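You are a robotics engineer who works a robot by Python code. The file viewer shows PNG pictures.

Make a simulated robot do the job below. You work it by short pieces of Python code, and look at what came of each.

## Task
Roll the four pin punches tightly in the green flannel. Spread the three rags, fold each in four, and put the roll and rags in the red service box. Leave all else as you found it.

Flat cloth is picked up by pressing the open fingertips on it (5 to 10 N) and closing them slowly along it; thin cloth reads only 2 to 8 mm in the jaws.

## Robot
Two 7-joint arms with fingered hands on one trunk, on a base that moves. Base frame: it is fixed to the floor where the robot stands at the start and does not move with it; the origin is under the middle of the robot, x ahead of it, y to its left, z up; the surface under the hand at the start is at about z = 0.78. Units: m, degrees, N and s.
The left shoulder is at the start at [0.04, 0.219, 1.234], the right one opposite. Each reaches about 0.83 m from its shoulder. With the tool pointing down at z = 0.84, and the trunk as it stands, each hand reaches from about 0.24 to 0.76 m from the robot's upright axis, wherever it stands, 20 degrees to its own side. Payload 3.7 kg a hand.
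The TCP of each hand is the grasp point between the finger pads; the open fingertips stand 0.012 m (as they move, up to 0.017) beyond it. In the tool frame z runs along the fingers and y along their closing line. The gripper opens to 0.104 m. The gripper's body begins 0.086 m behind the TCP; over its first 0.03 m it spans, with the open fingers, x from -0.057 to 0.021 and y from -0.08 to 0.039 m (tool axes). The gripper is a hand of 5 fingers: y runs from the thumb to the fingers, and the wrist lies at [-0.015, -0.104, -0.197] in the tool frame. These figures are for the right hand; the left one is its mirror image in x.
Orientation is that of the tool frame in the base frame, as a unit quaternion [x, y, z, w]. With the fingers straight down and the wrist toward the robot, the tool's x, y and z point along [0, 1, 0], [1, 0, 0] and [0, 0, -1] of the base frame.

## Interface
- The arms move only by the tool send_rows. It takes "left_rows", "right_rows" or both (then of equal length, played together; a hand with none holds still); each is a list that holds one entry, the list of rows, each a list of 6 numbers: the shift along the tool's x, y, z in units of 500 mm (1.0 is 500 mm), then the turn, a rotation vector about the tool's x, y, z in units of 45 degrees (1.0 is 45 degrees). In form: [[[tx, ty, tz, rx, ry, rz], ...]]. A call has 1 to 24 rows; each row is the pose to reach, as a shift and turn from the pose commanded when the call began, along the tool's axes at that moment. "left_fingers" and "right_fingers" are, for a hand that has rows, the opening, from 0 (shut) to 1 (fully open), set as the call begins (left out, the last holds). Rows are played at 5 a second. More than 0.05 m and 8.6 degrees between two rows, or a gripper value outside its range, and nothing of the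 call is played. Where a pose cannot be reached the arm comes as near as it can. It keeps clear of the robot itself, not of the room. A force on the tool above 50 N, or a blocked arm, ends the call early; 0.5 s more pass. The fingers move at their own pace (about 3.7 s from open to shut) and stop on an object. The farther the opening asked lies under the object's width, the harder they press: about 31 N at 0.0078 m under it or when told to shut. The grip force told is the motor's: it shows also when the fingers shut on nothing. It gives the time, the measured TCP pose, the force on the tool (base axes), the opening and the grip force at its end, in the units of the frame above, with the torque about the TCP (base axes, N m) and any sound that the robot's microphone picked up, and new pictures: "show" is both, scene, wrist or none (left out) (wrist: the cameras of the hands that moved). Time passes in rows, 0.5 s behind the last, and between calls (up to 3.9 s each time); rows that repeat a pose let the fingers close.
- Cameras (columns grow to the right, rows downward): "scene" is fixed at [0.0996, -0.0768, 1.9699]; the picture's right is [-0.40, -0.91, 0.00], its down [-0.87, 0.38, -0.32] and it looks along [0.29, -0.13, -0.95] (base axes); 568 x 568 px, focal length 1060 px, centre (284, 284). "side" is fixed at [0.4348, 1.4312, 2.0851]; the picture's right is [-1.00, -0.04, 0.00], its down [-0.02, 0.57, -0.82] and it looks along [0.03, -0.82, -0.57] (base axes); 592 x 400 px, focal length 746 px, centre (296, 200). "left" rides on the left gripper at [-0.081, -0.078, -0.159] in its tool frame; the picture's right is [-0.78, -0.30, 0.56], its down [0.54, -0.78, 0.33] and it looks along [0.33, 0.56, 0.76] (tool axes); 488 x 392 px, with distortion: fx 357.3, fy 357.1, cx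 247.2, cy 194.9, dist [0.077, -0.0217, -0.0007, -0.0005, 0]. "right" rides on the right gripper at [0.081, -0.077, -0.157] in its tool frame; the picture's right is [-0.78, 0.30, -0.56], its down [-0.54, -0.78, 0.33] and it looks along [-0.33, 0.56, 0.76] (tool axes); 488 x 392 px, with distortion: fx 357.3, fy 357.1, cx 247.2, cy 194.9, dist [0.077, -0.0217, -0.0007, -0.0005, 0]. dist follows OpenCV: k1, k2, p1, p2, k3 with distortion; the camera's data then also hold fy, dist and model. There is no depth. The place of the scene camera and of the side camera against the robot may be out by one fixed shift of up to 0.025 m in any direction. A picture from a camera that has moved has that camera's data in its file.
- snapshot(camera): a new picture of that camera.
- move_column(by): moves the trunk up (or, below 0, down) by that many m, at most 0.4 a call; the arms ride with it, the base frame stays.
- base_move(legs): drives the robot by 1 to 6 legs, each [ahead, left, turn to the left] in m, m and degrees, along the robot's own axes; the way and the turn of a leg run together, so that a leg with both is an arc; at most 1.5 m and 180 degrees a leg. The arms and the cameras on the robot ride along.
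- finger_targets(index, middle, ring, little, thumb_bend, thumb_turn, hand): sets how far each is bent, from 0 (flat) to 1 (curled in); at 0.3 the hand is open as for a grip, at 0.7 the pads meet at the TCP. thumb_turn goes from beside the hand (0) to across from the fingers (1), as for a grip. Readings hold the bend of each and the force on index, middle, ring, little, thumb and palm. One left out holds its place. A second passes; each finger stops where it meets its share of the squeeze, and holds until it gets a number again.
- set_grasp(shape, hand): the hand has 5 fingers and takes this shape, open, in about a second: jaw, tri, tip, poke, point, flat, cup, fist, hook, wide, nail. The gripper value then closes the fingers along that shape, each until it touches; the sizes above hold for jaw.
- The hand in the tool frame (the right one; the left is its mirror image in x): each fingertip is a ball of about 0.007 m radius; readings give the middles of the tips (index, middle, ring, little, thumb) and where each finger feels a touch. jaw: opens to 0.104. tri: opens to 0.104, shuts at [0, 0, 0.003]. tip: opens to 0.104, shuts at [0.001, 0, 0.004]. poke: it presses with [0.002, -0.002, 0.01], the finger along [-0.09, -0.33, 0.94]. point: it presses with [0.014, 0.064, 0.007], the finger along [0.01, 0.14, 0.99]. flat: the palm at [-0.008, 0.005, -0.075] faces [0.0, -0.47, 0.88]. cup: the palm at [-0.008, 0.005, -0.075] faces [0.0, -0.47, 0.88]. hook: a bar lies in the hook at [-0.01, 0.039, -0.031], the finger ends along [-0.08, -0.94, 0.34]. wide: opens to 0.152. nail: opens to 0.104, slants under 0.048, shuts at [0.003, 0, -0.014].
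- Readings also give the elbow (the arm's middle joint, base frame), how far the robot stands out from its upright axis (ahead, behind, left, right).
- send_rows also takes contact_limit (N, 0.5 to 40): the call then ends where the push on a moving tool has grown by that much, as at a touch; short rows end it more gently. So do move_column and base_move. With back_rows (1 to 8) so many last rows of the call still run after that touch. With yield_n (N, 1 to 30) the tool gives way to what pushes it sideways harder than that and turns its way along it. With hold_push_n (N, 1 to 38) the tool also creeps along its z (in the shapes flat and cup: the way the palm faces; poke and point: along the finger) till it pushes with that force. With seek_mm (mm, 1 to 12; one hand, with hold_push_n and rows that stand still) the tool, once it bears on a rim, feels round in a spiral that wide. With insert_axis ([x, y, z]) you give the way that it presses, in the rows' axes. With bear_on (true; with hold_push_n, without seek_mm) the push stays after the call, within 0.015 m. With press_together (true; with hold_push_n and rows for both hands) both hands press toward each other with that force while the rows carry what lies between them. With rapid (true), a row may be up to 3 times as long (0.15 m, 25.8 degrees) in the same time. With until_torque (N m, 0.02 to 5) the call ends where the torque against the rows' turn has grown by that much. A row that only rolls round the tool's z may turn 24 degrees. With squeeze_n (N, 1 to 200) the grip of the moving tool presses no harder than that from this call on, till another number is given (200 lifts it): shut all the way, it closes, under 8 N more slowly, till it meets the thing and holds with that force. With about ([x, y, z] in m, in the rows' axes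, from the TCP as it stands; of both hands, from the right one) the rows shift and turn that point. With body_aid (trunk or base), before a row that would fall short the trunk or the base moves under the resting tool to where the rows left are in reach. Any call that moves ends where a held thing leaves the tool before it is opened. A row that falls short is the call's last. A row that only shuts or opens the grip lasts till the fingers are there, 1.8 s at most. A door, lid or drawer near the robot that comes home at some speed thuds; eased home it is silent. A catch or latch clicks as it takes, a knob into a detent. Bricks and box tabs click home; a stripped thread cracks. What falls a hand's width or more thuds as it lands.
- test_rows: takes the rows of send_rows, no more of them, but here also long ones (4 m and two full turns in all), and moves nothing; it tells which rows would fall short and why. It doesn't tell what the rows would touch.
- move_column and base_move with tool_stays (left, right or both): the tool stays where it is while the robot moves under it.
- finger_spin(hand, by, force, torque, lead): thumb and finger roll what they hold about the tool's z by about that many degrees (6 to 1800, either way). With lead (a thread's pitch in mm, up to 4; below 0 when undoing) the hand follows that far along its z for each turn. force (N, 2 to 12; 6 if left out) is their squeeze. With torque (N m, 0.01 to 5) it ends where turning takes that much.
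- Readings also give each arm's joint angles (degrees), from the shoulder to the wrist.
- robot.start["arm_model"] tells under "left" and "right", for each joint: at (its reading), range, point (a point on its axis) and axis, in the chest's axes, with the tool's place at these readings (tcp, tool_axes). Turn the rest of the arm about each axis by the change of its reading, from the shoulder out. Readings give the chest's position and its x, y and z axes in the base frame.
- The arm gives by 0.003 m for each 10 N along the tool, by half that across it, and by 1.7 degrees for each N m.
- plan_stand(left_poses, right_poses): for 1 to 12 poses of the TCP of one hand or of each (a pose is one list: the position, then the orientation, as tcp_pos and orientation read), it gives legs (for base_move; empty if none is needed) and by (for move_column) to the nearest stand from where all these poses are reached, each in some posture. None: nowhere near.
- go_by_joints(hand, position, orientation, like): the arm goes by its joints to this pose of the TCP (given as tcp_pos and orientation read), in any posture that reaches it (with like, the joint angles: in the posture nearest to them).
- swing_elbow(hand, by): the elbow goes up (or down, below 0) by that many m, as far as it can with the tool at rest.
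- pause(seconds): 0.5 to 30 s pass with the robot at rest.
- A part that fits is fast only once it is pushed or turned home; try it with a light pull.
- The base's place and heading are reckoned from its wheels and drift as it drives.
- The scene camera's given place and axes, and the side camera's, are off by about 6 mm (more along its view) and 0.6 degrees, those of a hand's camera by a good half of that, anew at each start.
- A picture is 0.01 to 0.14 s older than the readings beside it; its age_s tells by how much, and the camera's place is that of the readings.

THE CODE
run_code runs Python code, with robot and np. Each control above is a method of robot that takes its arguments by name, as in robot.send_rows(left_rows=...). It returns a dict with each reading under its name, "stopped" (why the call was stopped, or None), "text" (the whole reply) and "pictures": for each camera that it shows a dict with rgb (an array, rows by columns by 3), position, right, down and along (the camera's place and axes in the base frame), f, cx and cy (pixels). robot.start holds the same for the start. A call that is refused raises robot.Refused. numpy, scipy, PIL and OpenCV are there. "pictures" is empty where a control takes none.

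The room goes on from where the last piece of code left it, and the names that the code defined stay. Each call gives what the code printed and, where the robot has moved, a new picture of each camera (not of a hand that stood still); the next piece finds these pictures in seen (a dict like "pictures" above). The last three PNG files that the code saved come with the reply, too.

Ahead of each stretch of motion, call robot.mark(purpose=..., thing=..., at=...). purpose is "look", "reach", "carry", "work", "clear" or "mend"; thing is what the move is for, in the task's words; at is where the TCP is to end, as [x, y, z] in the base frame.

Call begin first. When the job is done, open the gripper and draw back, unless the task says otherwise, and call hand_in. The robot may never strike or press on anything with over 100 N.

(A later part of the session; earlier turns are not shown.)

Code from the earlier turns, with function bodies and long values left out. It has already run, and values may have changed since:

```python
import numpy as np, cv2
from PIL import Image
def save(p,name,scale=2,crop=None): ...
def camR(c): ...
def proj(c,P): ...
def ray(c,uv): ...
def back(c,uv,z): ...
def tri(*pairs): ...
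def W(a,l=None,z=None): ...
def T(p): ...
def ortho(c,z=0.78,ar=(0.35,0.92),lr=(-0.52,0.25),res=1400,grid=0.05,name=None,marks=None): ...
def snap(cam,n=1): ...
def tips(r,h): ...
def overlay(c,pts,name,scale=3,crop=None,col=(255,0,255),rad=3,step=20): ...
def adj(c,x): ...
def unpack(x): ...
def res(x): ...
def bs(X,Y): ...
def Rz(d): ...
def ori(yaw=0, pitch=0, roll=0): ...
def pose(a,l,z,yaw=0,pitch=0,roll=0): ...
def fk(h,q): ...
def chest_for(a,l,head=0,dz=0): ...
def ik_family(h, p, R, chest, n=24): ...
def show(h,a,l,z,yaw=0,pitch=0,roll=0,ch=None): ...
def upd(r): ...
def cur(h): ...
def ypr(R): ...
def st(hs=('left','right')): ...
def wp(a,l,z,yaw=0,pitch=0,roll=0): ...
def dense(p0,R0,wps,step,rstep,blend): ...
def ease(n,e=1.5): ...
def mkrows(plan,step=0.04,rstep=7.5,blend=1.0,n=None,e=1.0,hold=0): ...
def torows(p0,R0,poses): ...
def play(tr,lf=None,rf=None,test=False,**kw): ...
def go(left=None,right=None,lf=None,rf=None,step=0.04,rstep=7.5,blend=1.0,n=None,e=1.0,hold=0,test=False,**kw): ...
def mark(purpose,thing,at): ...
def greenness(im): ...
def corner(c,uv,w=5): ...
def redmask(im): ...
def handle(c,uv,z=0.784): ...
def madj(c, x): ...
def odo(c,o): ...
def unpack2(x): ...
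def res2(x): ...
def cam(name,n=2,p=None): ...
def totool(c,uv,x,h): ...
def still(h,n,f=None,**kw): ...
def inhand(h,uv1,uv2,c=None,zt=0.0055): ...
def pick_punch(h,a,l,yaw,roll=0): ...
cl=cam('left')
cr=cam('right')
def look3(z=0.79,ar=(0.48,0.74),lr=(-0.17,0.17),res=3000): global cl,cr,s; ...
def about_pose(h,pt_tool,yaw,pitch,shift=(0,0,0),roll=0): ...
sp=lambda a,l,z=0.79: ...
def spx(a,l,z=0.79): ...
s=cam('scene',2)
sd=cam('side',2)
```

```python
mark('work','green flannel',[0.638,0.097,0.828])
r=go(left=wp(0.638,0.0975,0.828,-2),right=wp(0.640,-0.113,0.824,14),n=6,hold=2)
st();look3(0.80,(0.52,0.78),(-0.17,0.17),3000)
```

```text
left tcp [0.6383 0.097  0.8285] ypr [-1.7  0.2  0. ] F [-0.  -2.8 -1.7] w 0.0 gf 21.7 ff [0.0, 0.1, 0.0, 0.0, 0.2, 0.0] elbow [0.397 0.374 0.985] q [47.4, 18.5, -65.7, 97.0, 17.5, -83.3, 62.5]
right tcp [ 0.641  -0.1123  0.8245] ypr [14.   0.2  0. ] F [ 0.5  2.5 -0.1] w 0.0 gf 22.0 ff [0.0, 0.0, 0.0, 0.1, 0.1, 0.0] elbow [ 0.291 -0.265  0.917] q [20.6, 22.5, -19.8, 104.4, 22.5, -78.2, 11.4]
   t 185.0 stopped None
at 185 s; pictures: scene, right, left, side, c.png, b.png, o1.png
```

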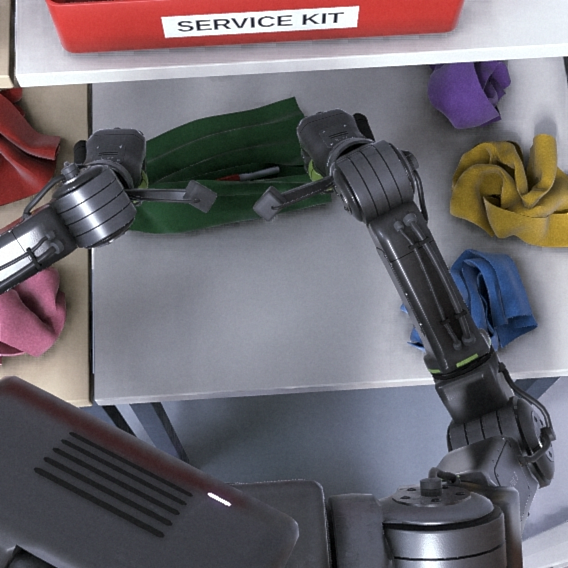

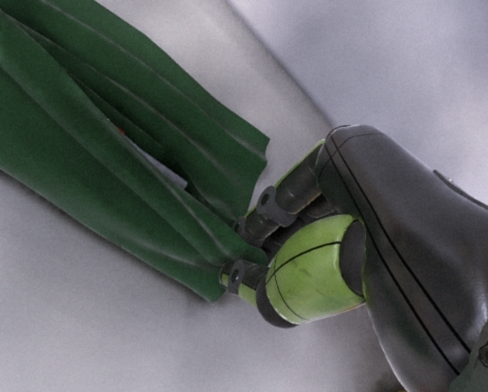

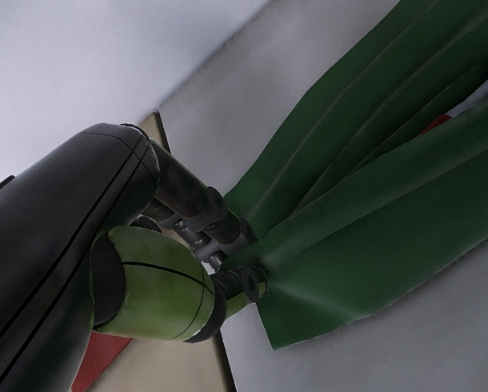

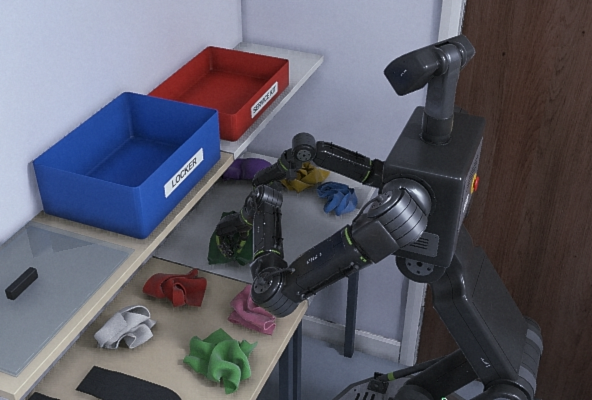

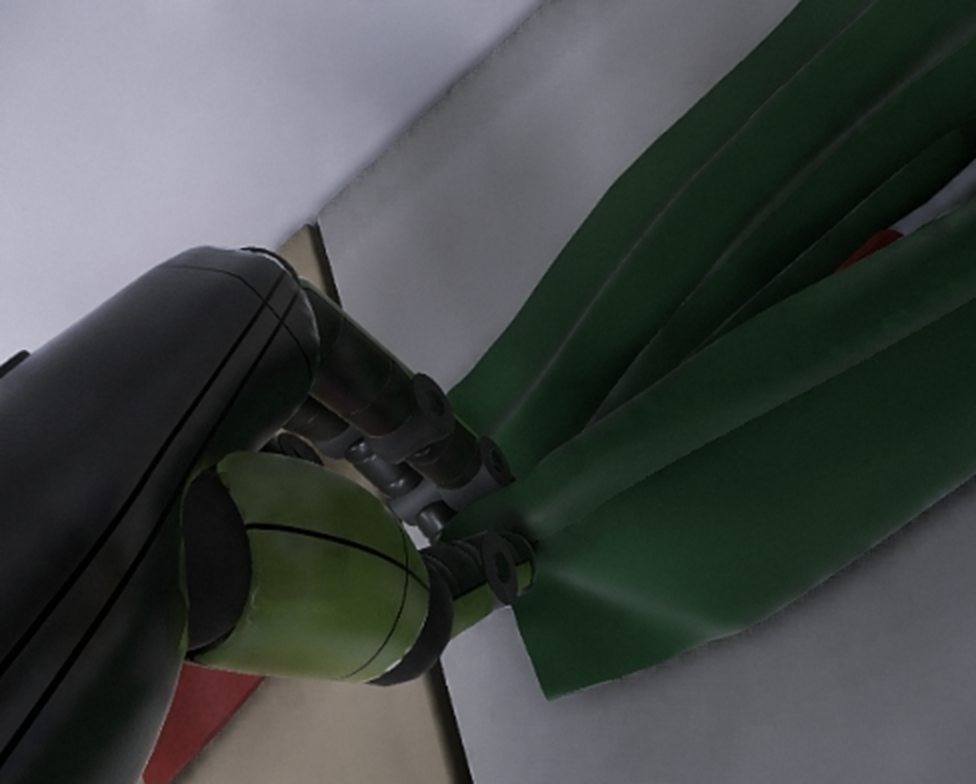

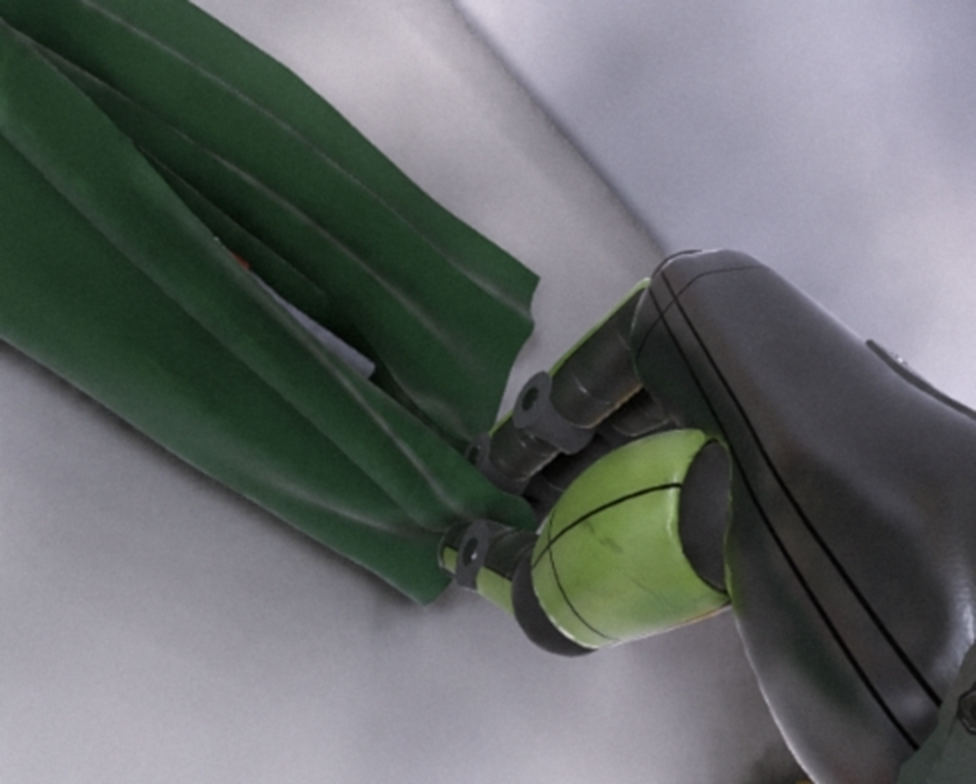

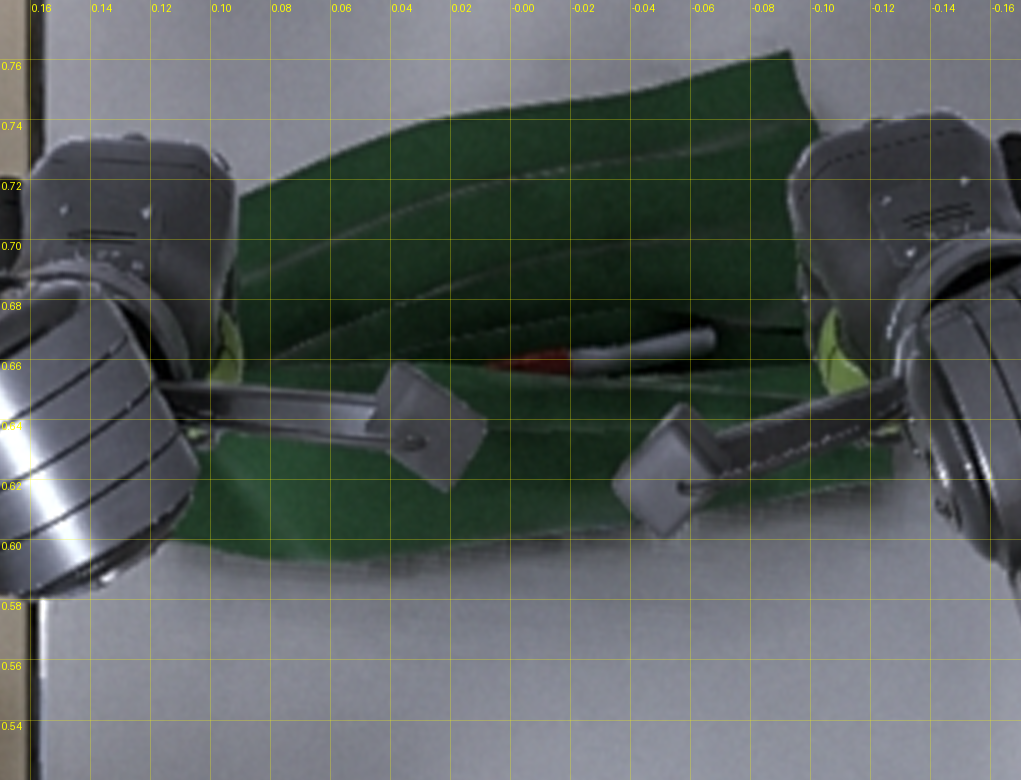

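```python
uvs=proj(s,np.array([W(0.667,-0.068,0.80),W(0.660,-0.019,0.80)]));print(uvs)
print(tri((s,uvs[0]),(cr,(186.5,184))))
print(tri((s,uvs[1]),(cr,(125,135)),(cl,(448,118))))
from PIL import ImageEnhance
def zoom(c,box,k,name,g=0.6):
    im=c['rgb'][box[1]:box[3],box[0]:box[2]].astype(np.float32)/255
    im=(np.clip(im,0,1)**g*255).astype(np.uint8)
    Image.fromarray(cv2.resize(im,None,fx=k,fy=k,interpolation=cv2.INTER_CUBIC)).save(name)
cr4=cam('right',6);cl4=cam('left',6);s4=cam('scene',6)
zoom(cr4,(0,20,300,320),3.5,'b.png');zoom(cl4,(200,40,488,360),3.5,'c.png');zoom(s4,(120,80,350,250),5,'o1.png')
```

```text
[[278.6849 168.8145]
 [238.1681 176.5645]]
(array([ 0.6068, -0.2972,  0.7888]), [3.34998779250232e-05, 3.3499877924933244e-05])
(array([ 0.6101, -0.2488,  0.8019]), [0.0026646141052590142, 0.0014929225742396665, 0.0012139913471354807])
at 185 s; pictures: b.png, c.png, o1.png
```

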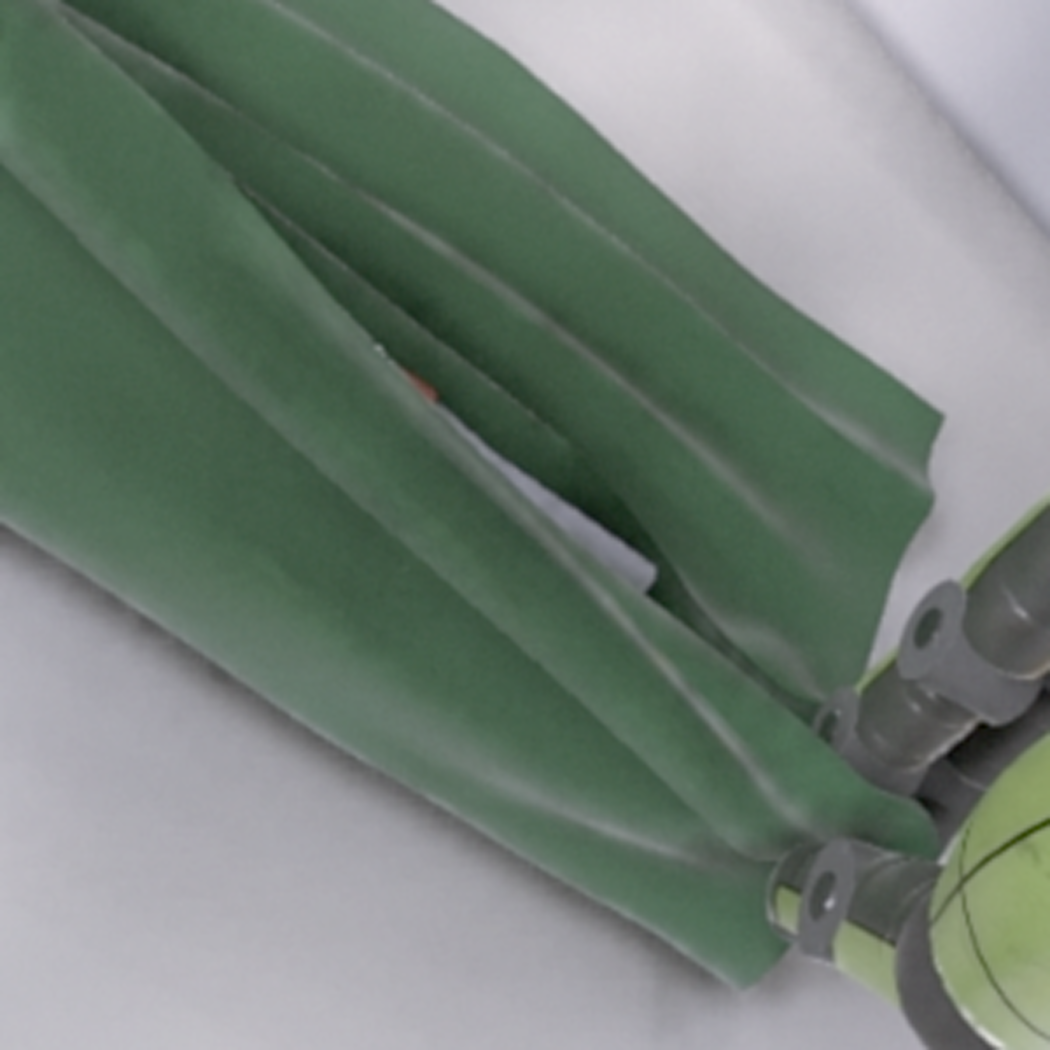

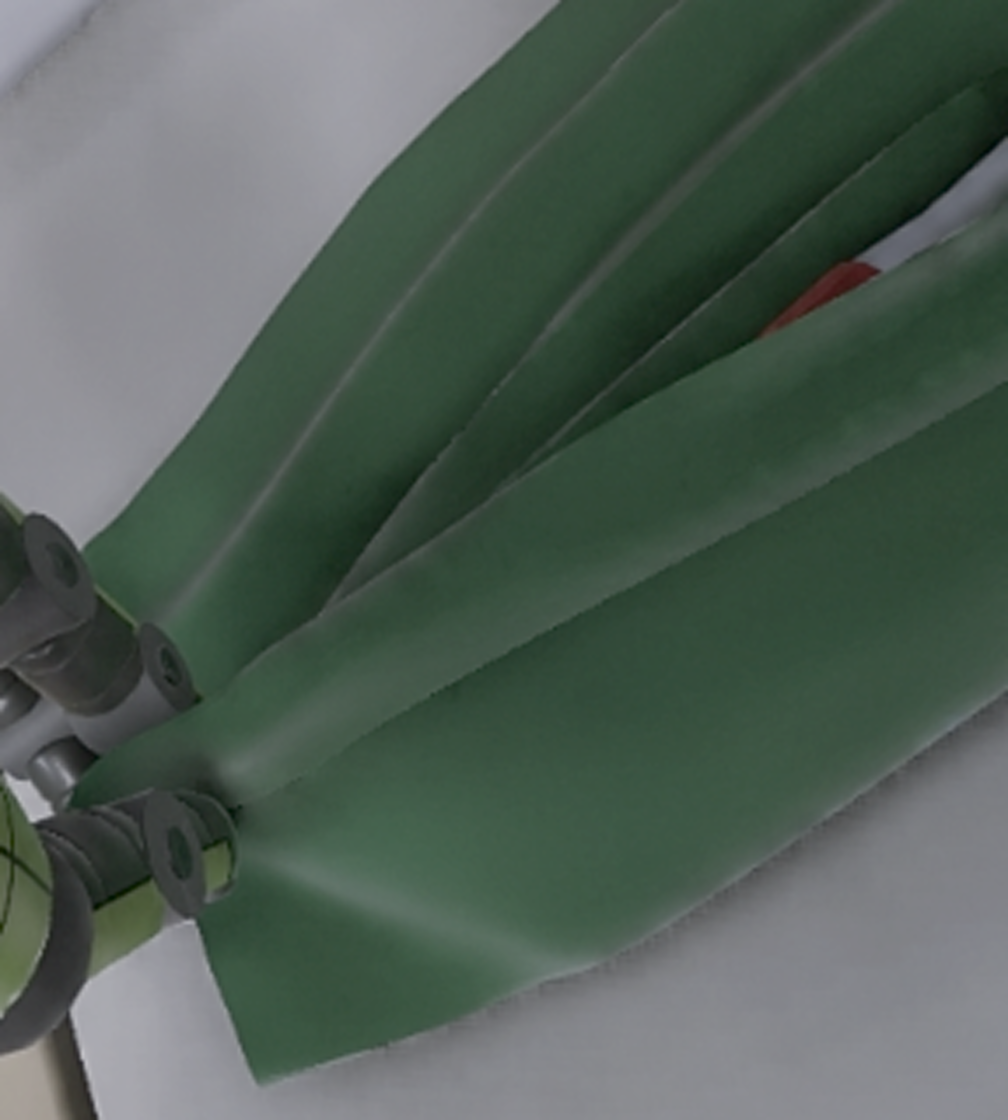

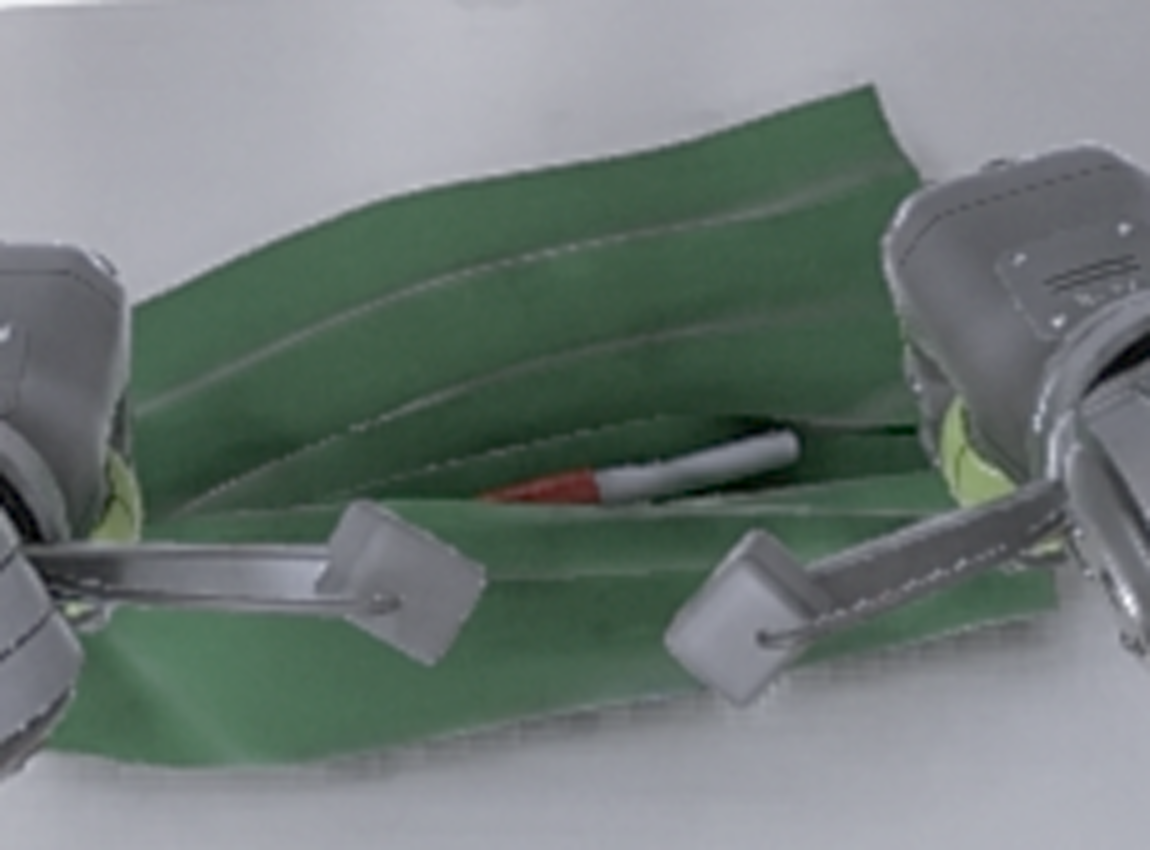

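```python
mark('work','green flannel',[0.645,0.102,0.836])
r=go(left=wp(0.645,0.102,0.836,-2),right=wp(0.655,-0.121,0.836,14),n=6,hold=3,)
st();look3(0.80,(0.52,0.78),(-0.17,0.17),3000)
```

```text
left tcp [0.6445 0.0996 0.8361] ypr [-2.   0.2 -0.1] F [ 0.  -7.6 -1.8] w 0.0 gf 21.8 ff [0.0, 0.0, 0.0, 0.0, 0.0, 0.0] elbow [0.4   0.375 0.989] q [48.2, 18.7, -64.9, 96.7, 18.6, -83.2, 61.5]
right tcp [ 0.6544 -0.1187  0.8357] ypr [14.1 -0.2 -0. ] F [-0.   7.8 -0.6] w 0.0 gf 21.9 ff [0.0, 0.0, 0.1, 0.1, 0.0, 0.0] elbow [ 0.305 -0.265  0.924] q [23.6, 22.7, -19.4, 102.1, 24.3, -79.2, 10.2]
   t 187.0 stopped None
at 188 s; pictures: scene, right, left, side, c.png, b.png, o1.png
```

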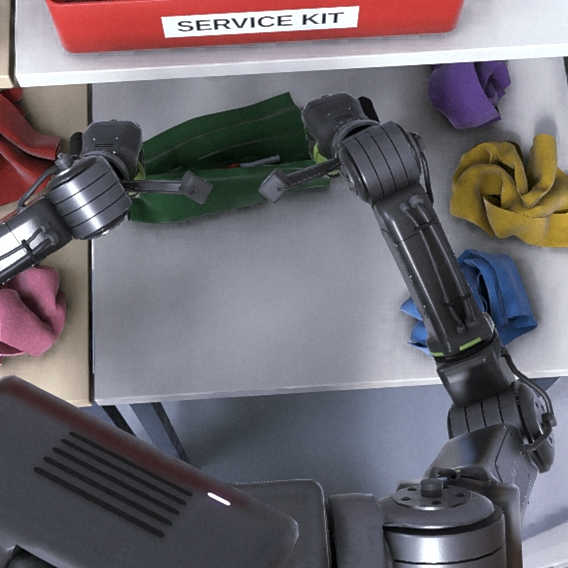

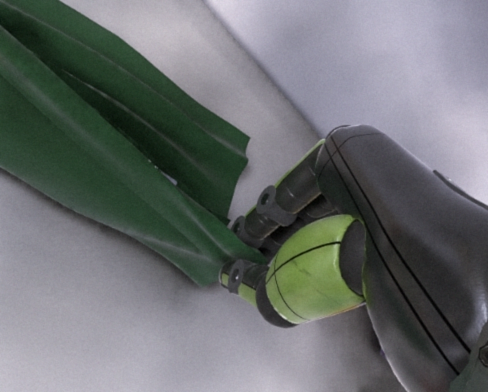

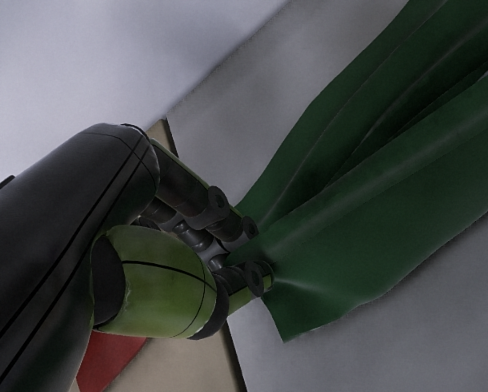

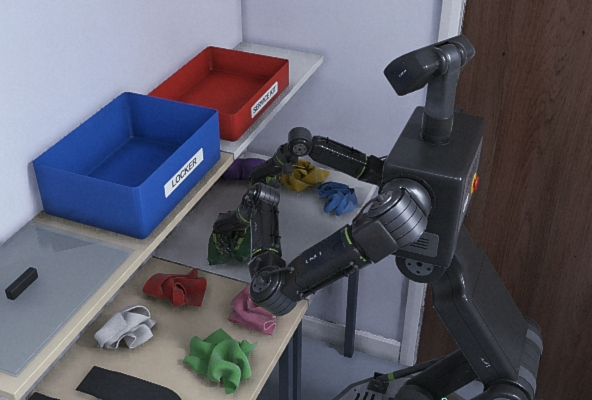

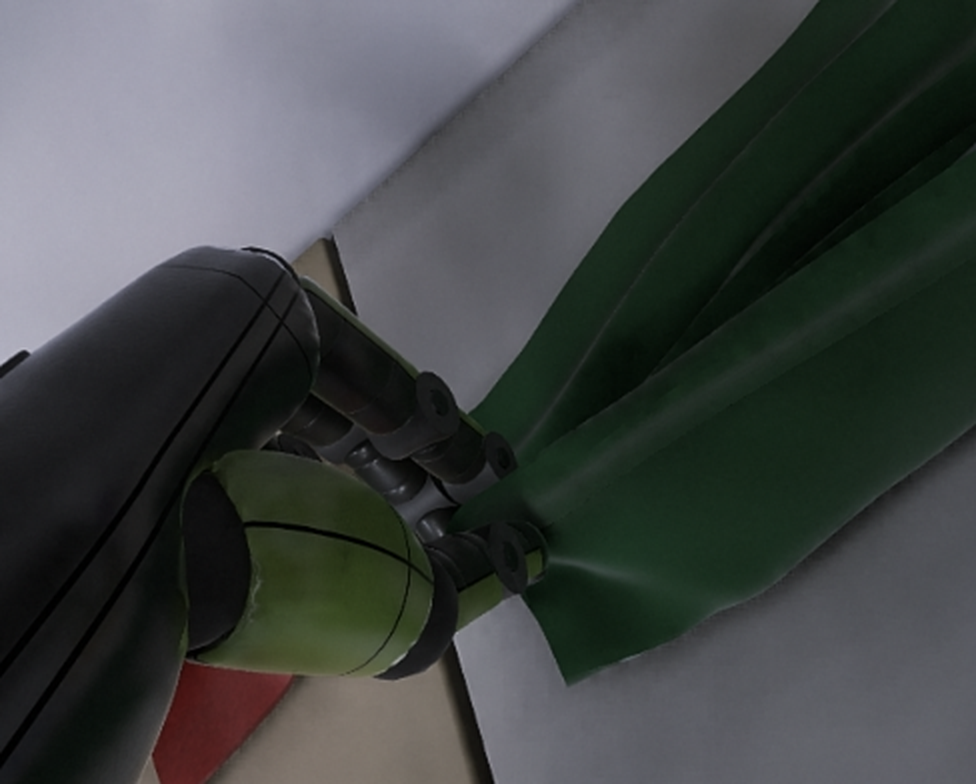

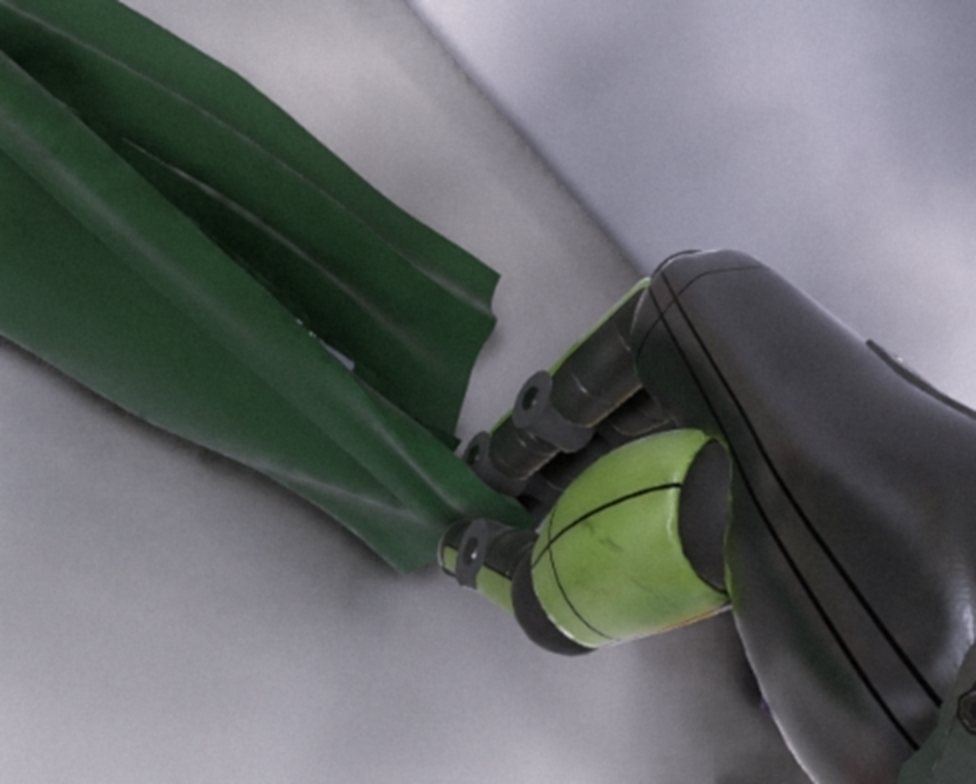

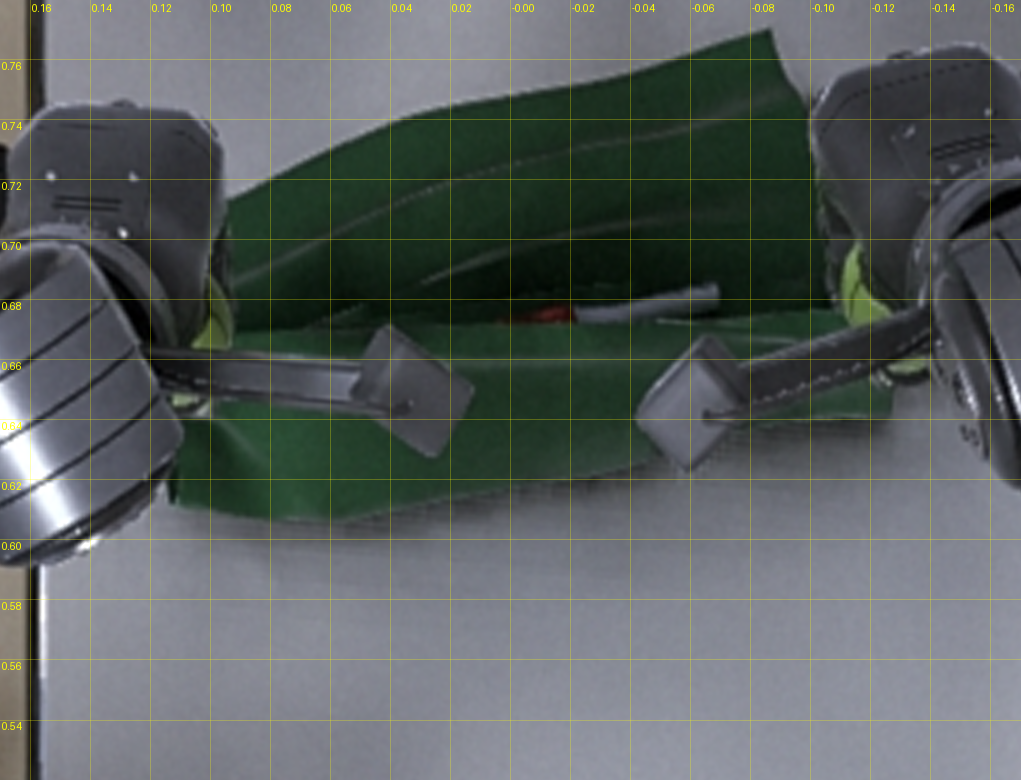

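```python
cr4=cam('right',8);cl4=cam('left',8);sd4=cam('side',8)
zoom(cr4,(130,110,300,310),6,'b.png',0.5);zoom(cl4,(200,130,400,360),5,'c.png',0.5);zoom(sd4,(190,180,280,280),10,'o1.png',0.5)
s4=cam('scene',6)
uvs=proj(s4,np.array([W(0.682,-0.069,0.80),W(0.77,-0.087,0.80)]))
print(T(tri((s4,uvs[0]),(cr4,(176,183)))[0]),T(tri((s4,uvs[1]),(cr4,(249.5,137.5)))[0]))
for uv in [(247,158),(237,180),(230,210),(229,221),(205,285),(160,245),(100,220),(50,196)]:
    print(uv,T(back(cr4,uv,0.782)).round(3))
```

```text
[ 0.6877 -0.0694  0.788 ] [ 0.7841 -0.0881  0.7745]
(247, 158) [ 0.758 -0.097  0.782]
(237, 180) [ 0.733 -0.102  0.782]
(230, 210) [ 0.708 -0.112  0.782]
(229, 221) [ 0.7   -0.117  0.782]
(205, 285) [ 0.651 -0.13   0.782]
(160, 245) [ 0.65  -0.09   0.782]
(100, 220) [ 0.636 -0.053  0.782]
(50, 196) [ 0.628 -0.026  0.782]
at 188 s; pictures: b.png, c.png, o1.png
```

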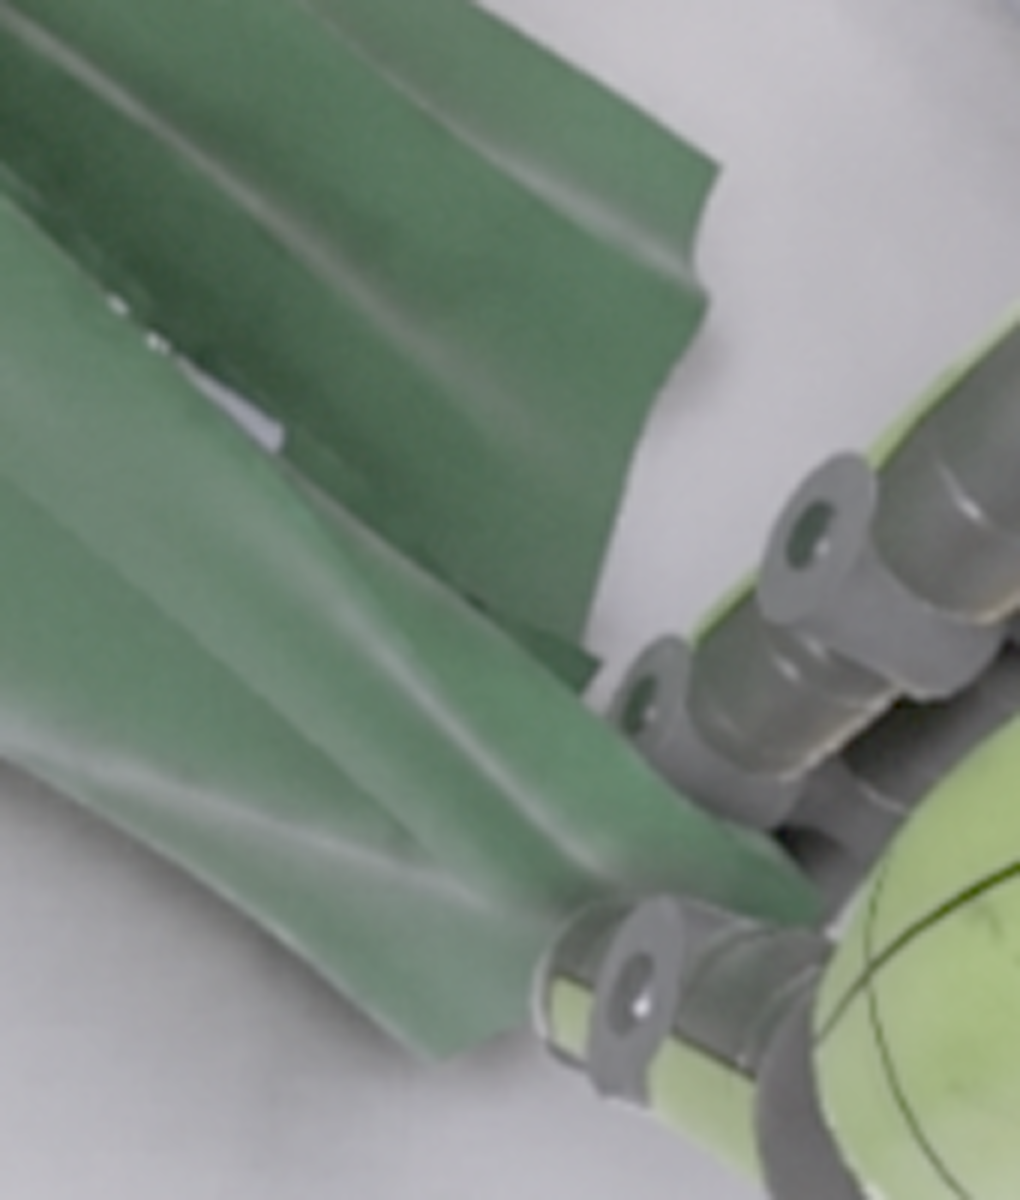

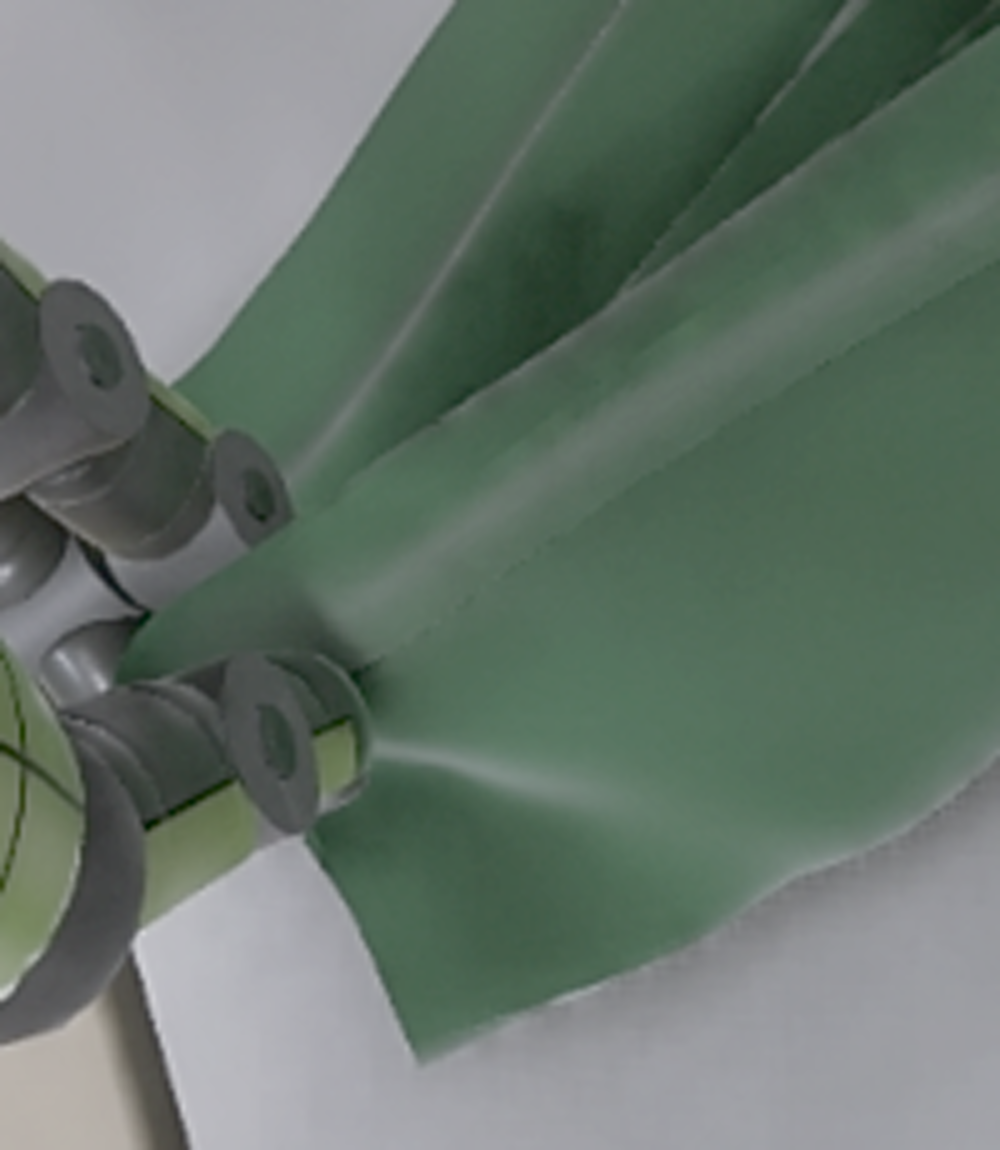

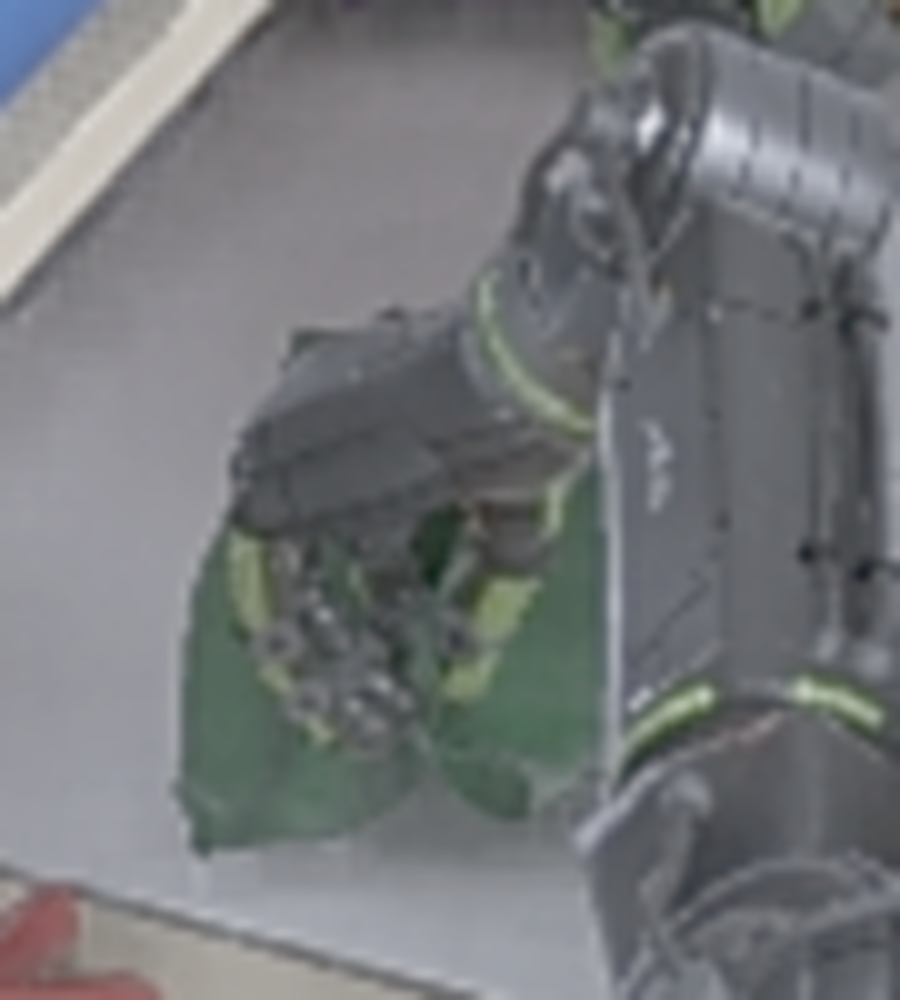

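```python
mark('work','green flannel',[0.655,0.094,0.797])
r=go(left=[wp(0.650,0.0955,0.820,0),wp(0.655,0.094,0.7975,3)],right=[wp(0.674,-0.1135,0.820,16),wp(0.688,-0.112,0.795,18)],n=9,hold=1)
st();look3(0.79,(0.54,0.80),(-0.17,0.17),3000)
```

```text
left tcp [0.6555 0.0971 0.7984] ypr [ 2.8 -0.2 -0. ] F [ 0.2 -1.9  1.8] w 0.0 gf 22.2 ff [0.0, 0.1, 0.1, 0.0, 0.0, 0.0] elbow [0.395 0.356 0.977] q [46.0, 15.4, -65.6, 88.9, 14.2, -80.2, 64.9]
right tcp [ 0.6878 -0.1137  0.7951] ypr [18.  -0.1 -0.1] F [-0.5  3.2  0.3] w 0.0 gf 22.5 ff [0.1, 0.1, 0.1, 0.0, 0.1, 0.0] elbow [ 0.321 -0.252  0.928] q [26.8, 20.4, -21.6, 88.8, 26.4, -69.7, 3.0]
   t 189.8 stopped None
at 191 s; pictures: scene, right, left, side, c.png, b.png, o1.png
```

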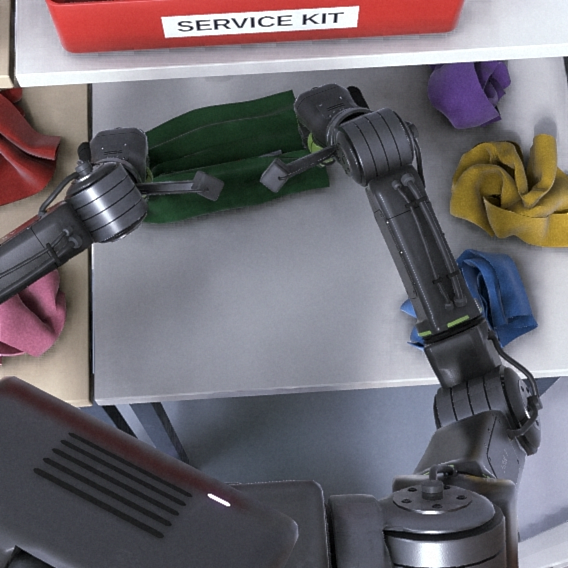

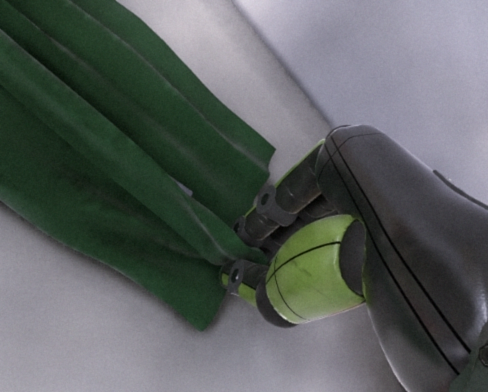

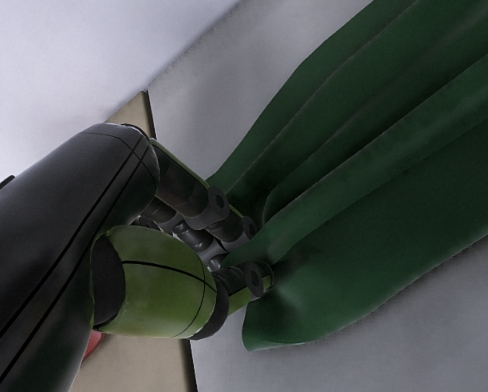

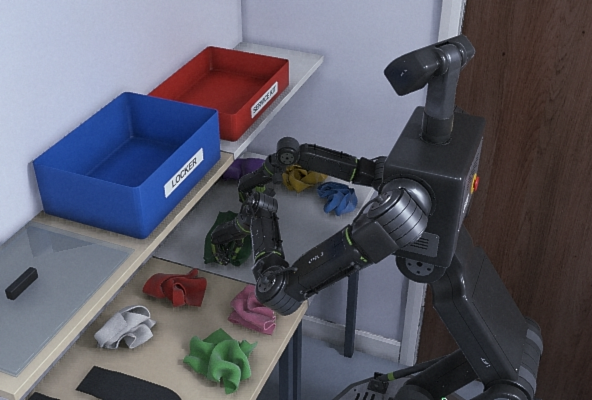

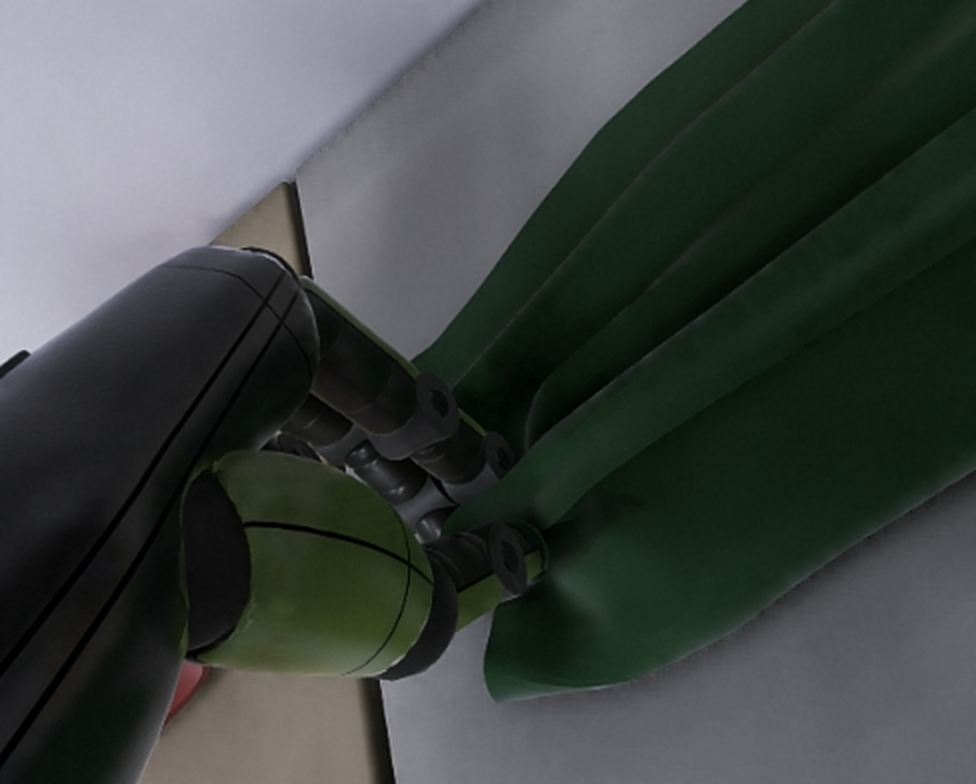

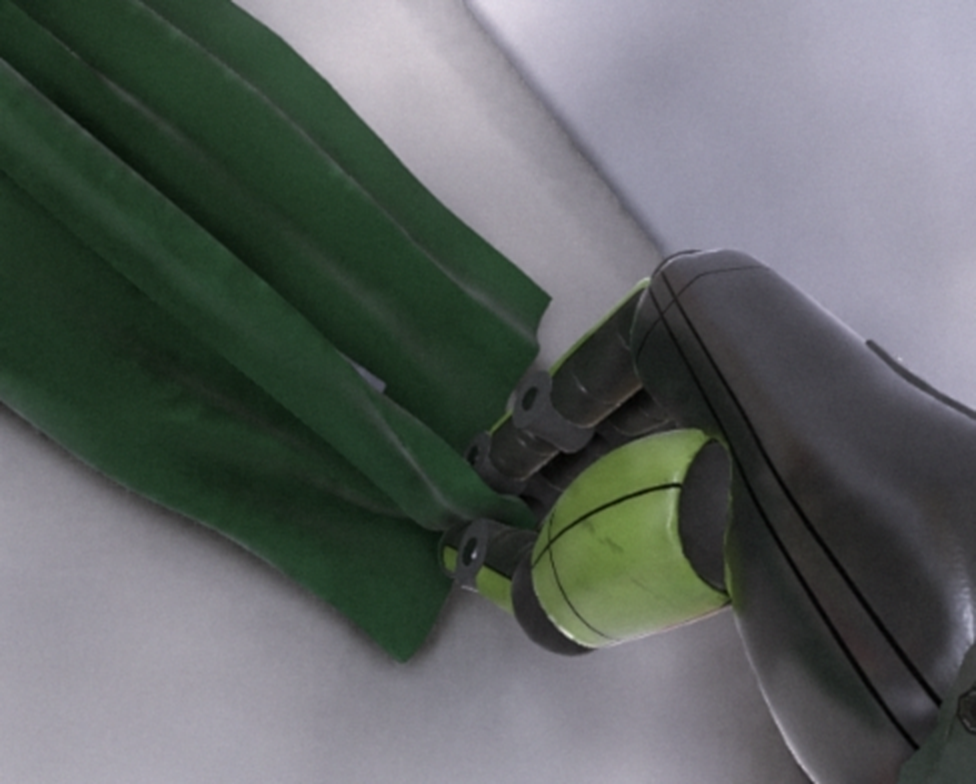

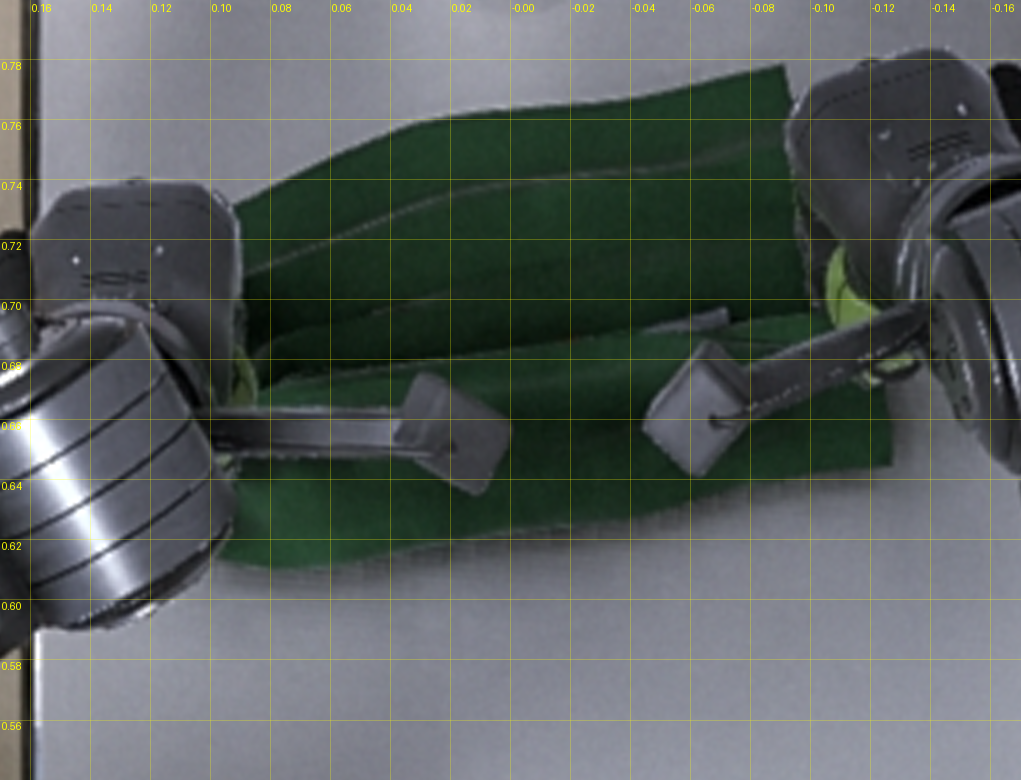

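```python
mark('work','green flannel',[0.672,0.098,0.797])
rows=[[0,0.016*min(1,(i+1)/6)/0.5,0,0,0,0] for i in range(7)]
r=upd(robot.send_rows(left_rows=[rows],left_fingers=0.31,hold_push_n=3));st('left')
mark('clear','green flannel',[0.70,0.10,0.83])
r=go(left=[wp(0.673,0.098,0.815,3),wp(0.70,0.10,0.835,0)],right=[wp(0.690,-0.1137,0.801,18)+(0.003,),wp(0.695,-0.113,0.818,18),wp(0.725,-0.105,0.835,18)],lf=0.31,rf=0.31,n=8)
st();look3(0.785,(0.56,0.82),(-0.17,0.17),3000)
```

```text
left tcp [0.6715 0.0981 0.795 ] ypr [ 2.7 -0.3  0. ] F [-0.4 -0.5  1. ] w 0.033 gf 0.0 ff [0.0, 0.0, 0.0, 0.1, 0.0, 0.0] elbow [0.399 0.35  0.98 ] q [47.0, 14.3, -65.1, 84.7, 14.8, -77.7, 63.4]
   t 192.3 stopped None
left tcp [0.7001 0.1001 0.8342] ypr [ 0.1 -0.1  0.2] F [ 0.2 -0.2  0.1] w 0.033 gf 0.0 ff [0.0, 0.0, 0.1, 0.0, 0.0, 0.1] elbow [0.418 0.348 1.001] q [51.8, 13.6, -62.4, 82.4, 19.8, -78.0, 56.9]
right tcp [ 0.7257 -0.1055  0.835 ] ypr [17.9 -0.2 -0.1] F [0.3 0.2 0.1] w 0.0341 gf 0.0 ff [0.1, 0.0, 0.0, 0.0, 0.0, 0.1] elbow [ 0.361 -0.239  0.95 ] q [35.6, 18.0, -22.3, 82.9, 27.2, -73.2, 2.2]
   t 194.3 stopped None
at 194 s; pictures: scene, right, left, side, c.png, b.png, o1.png
```

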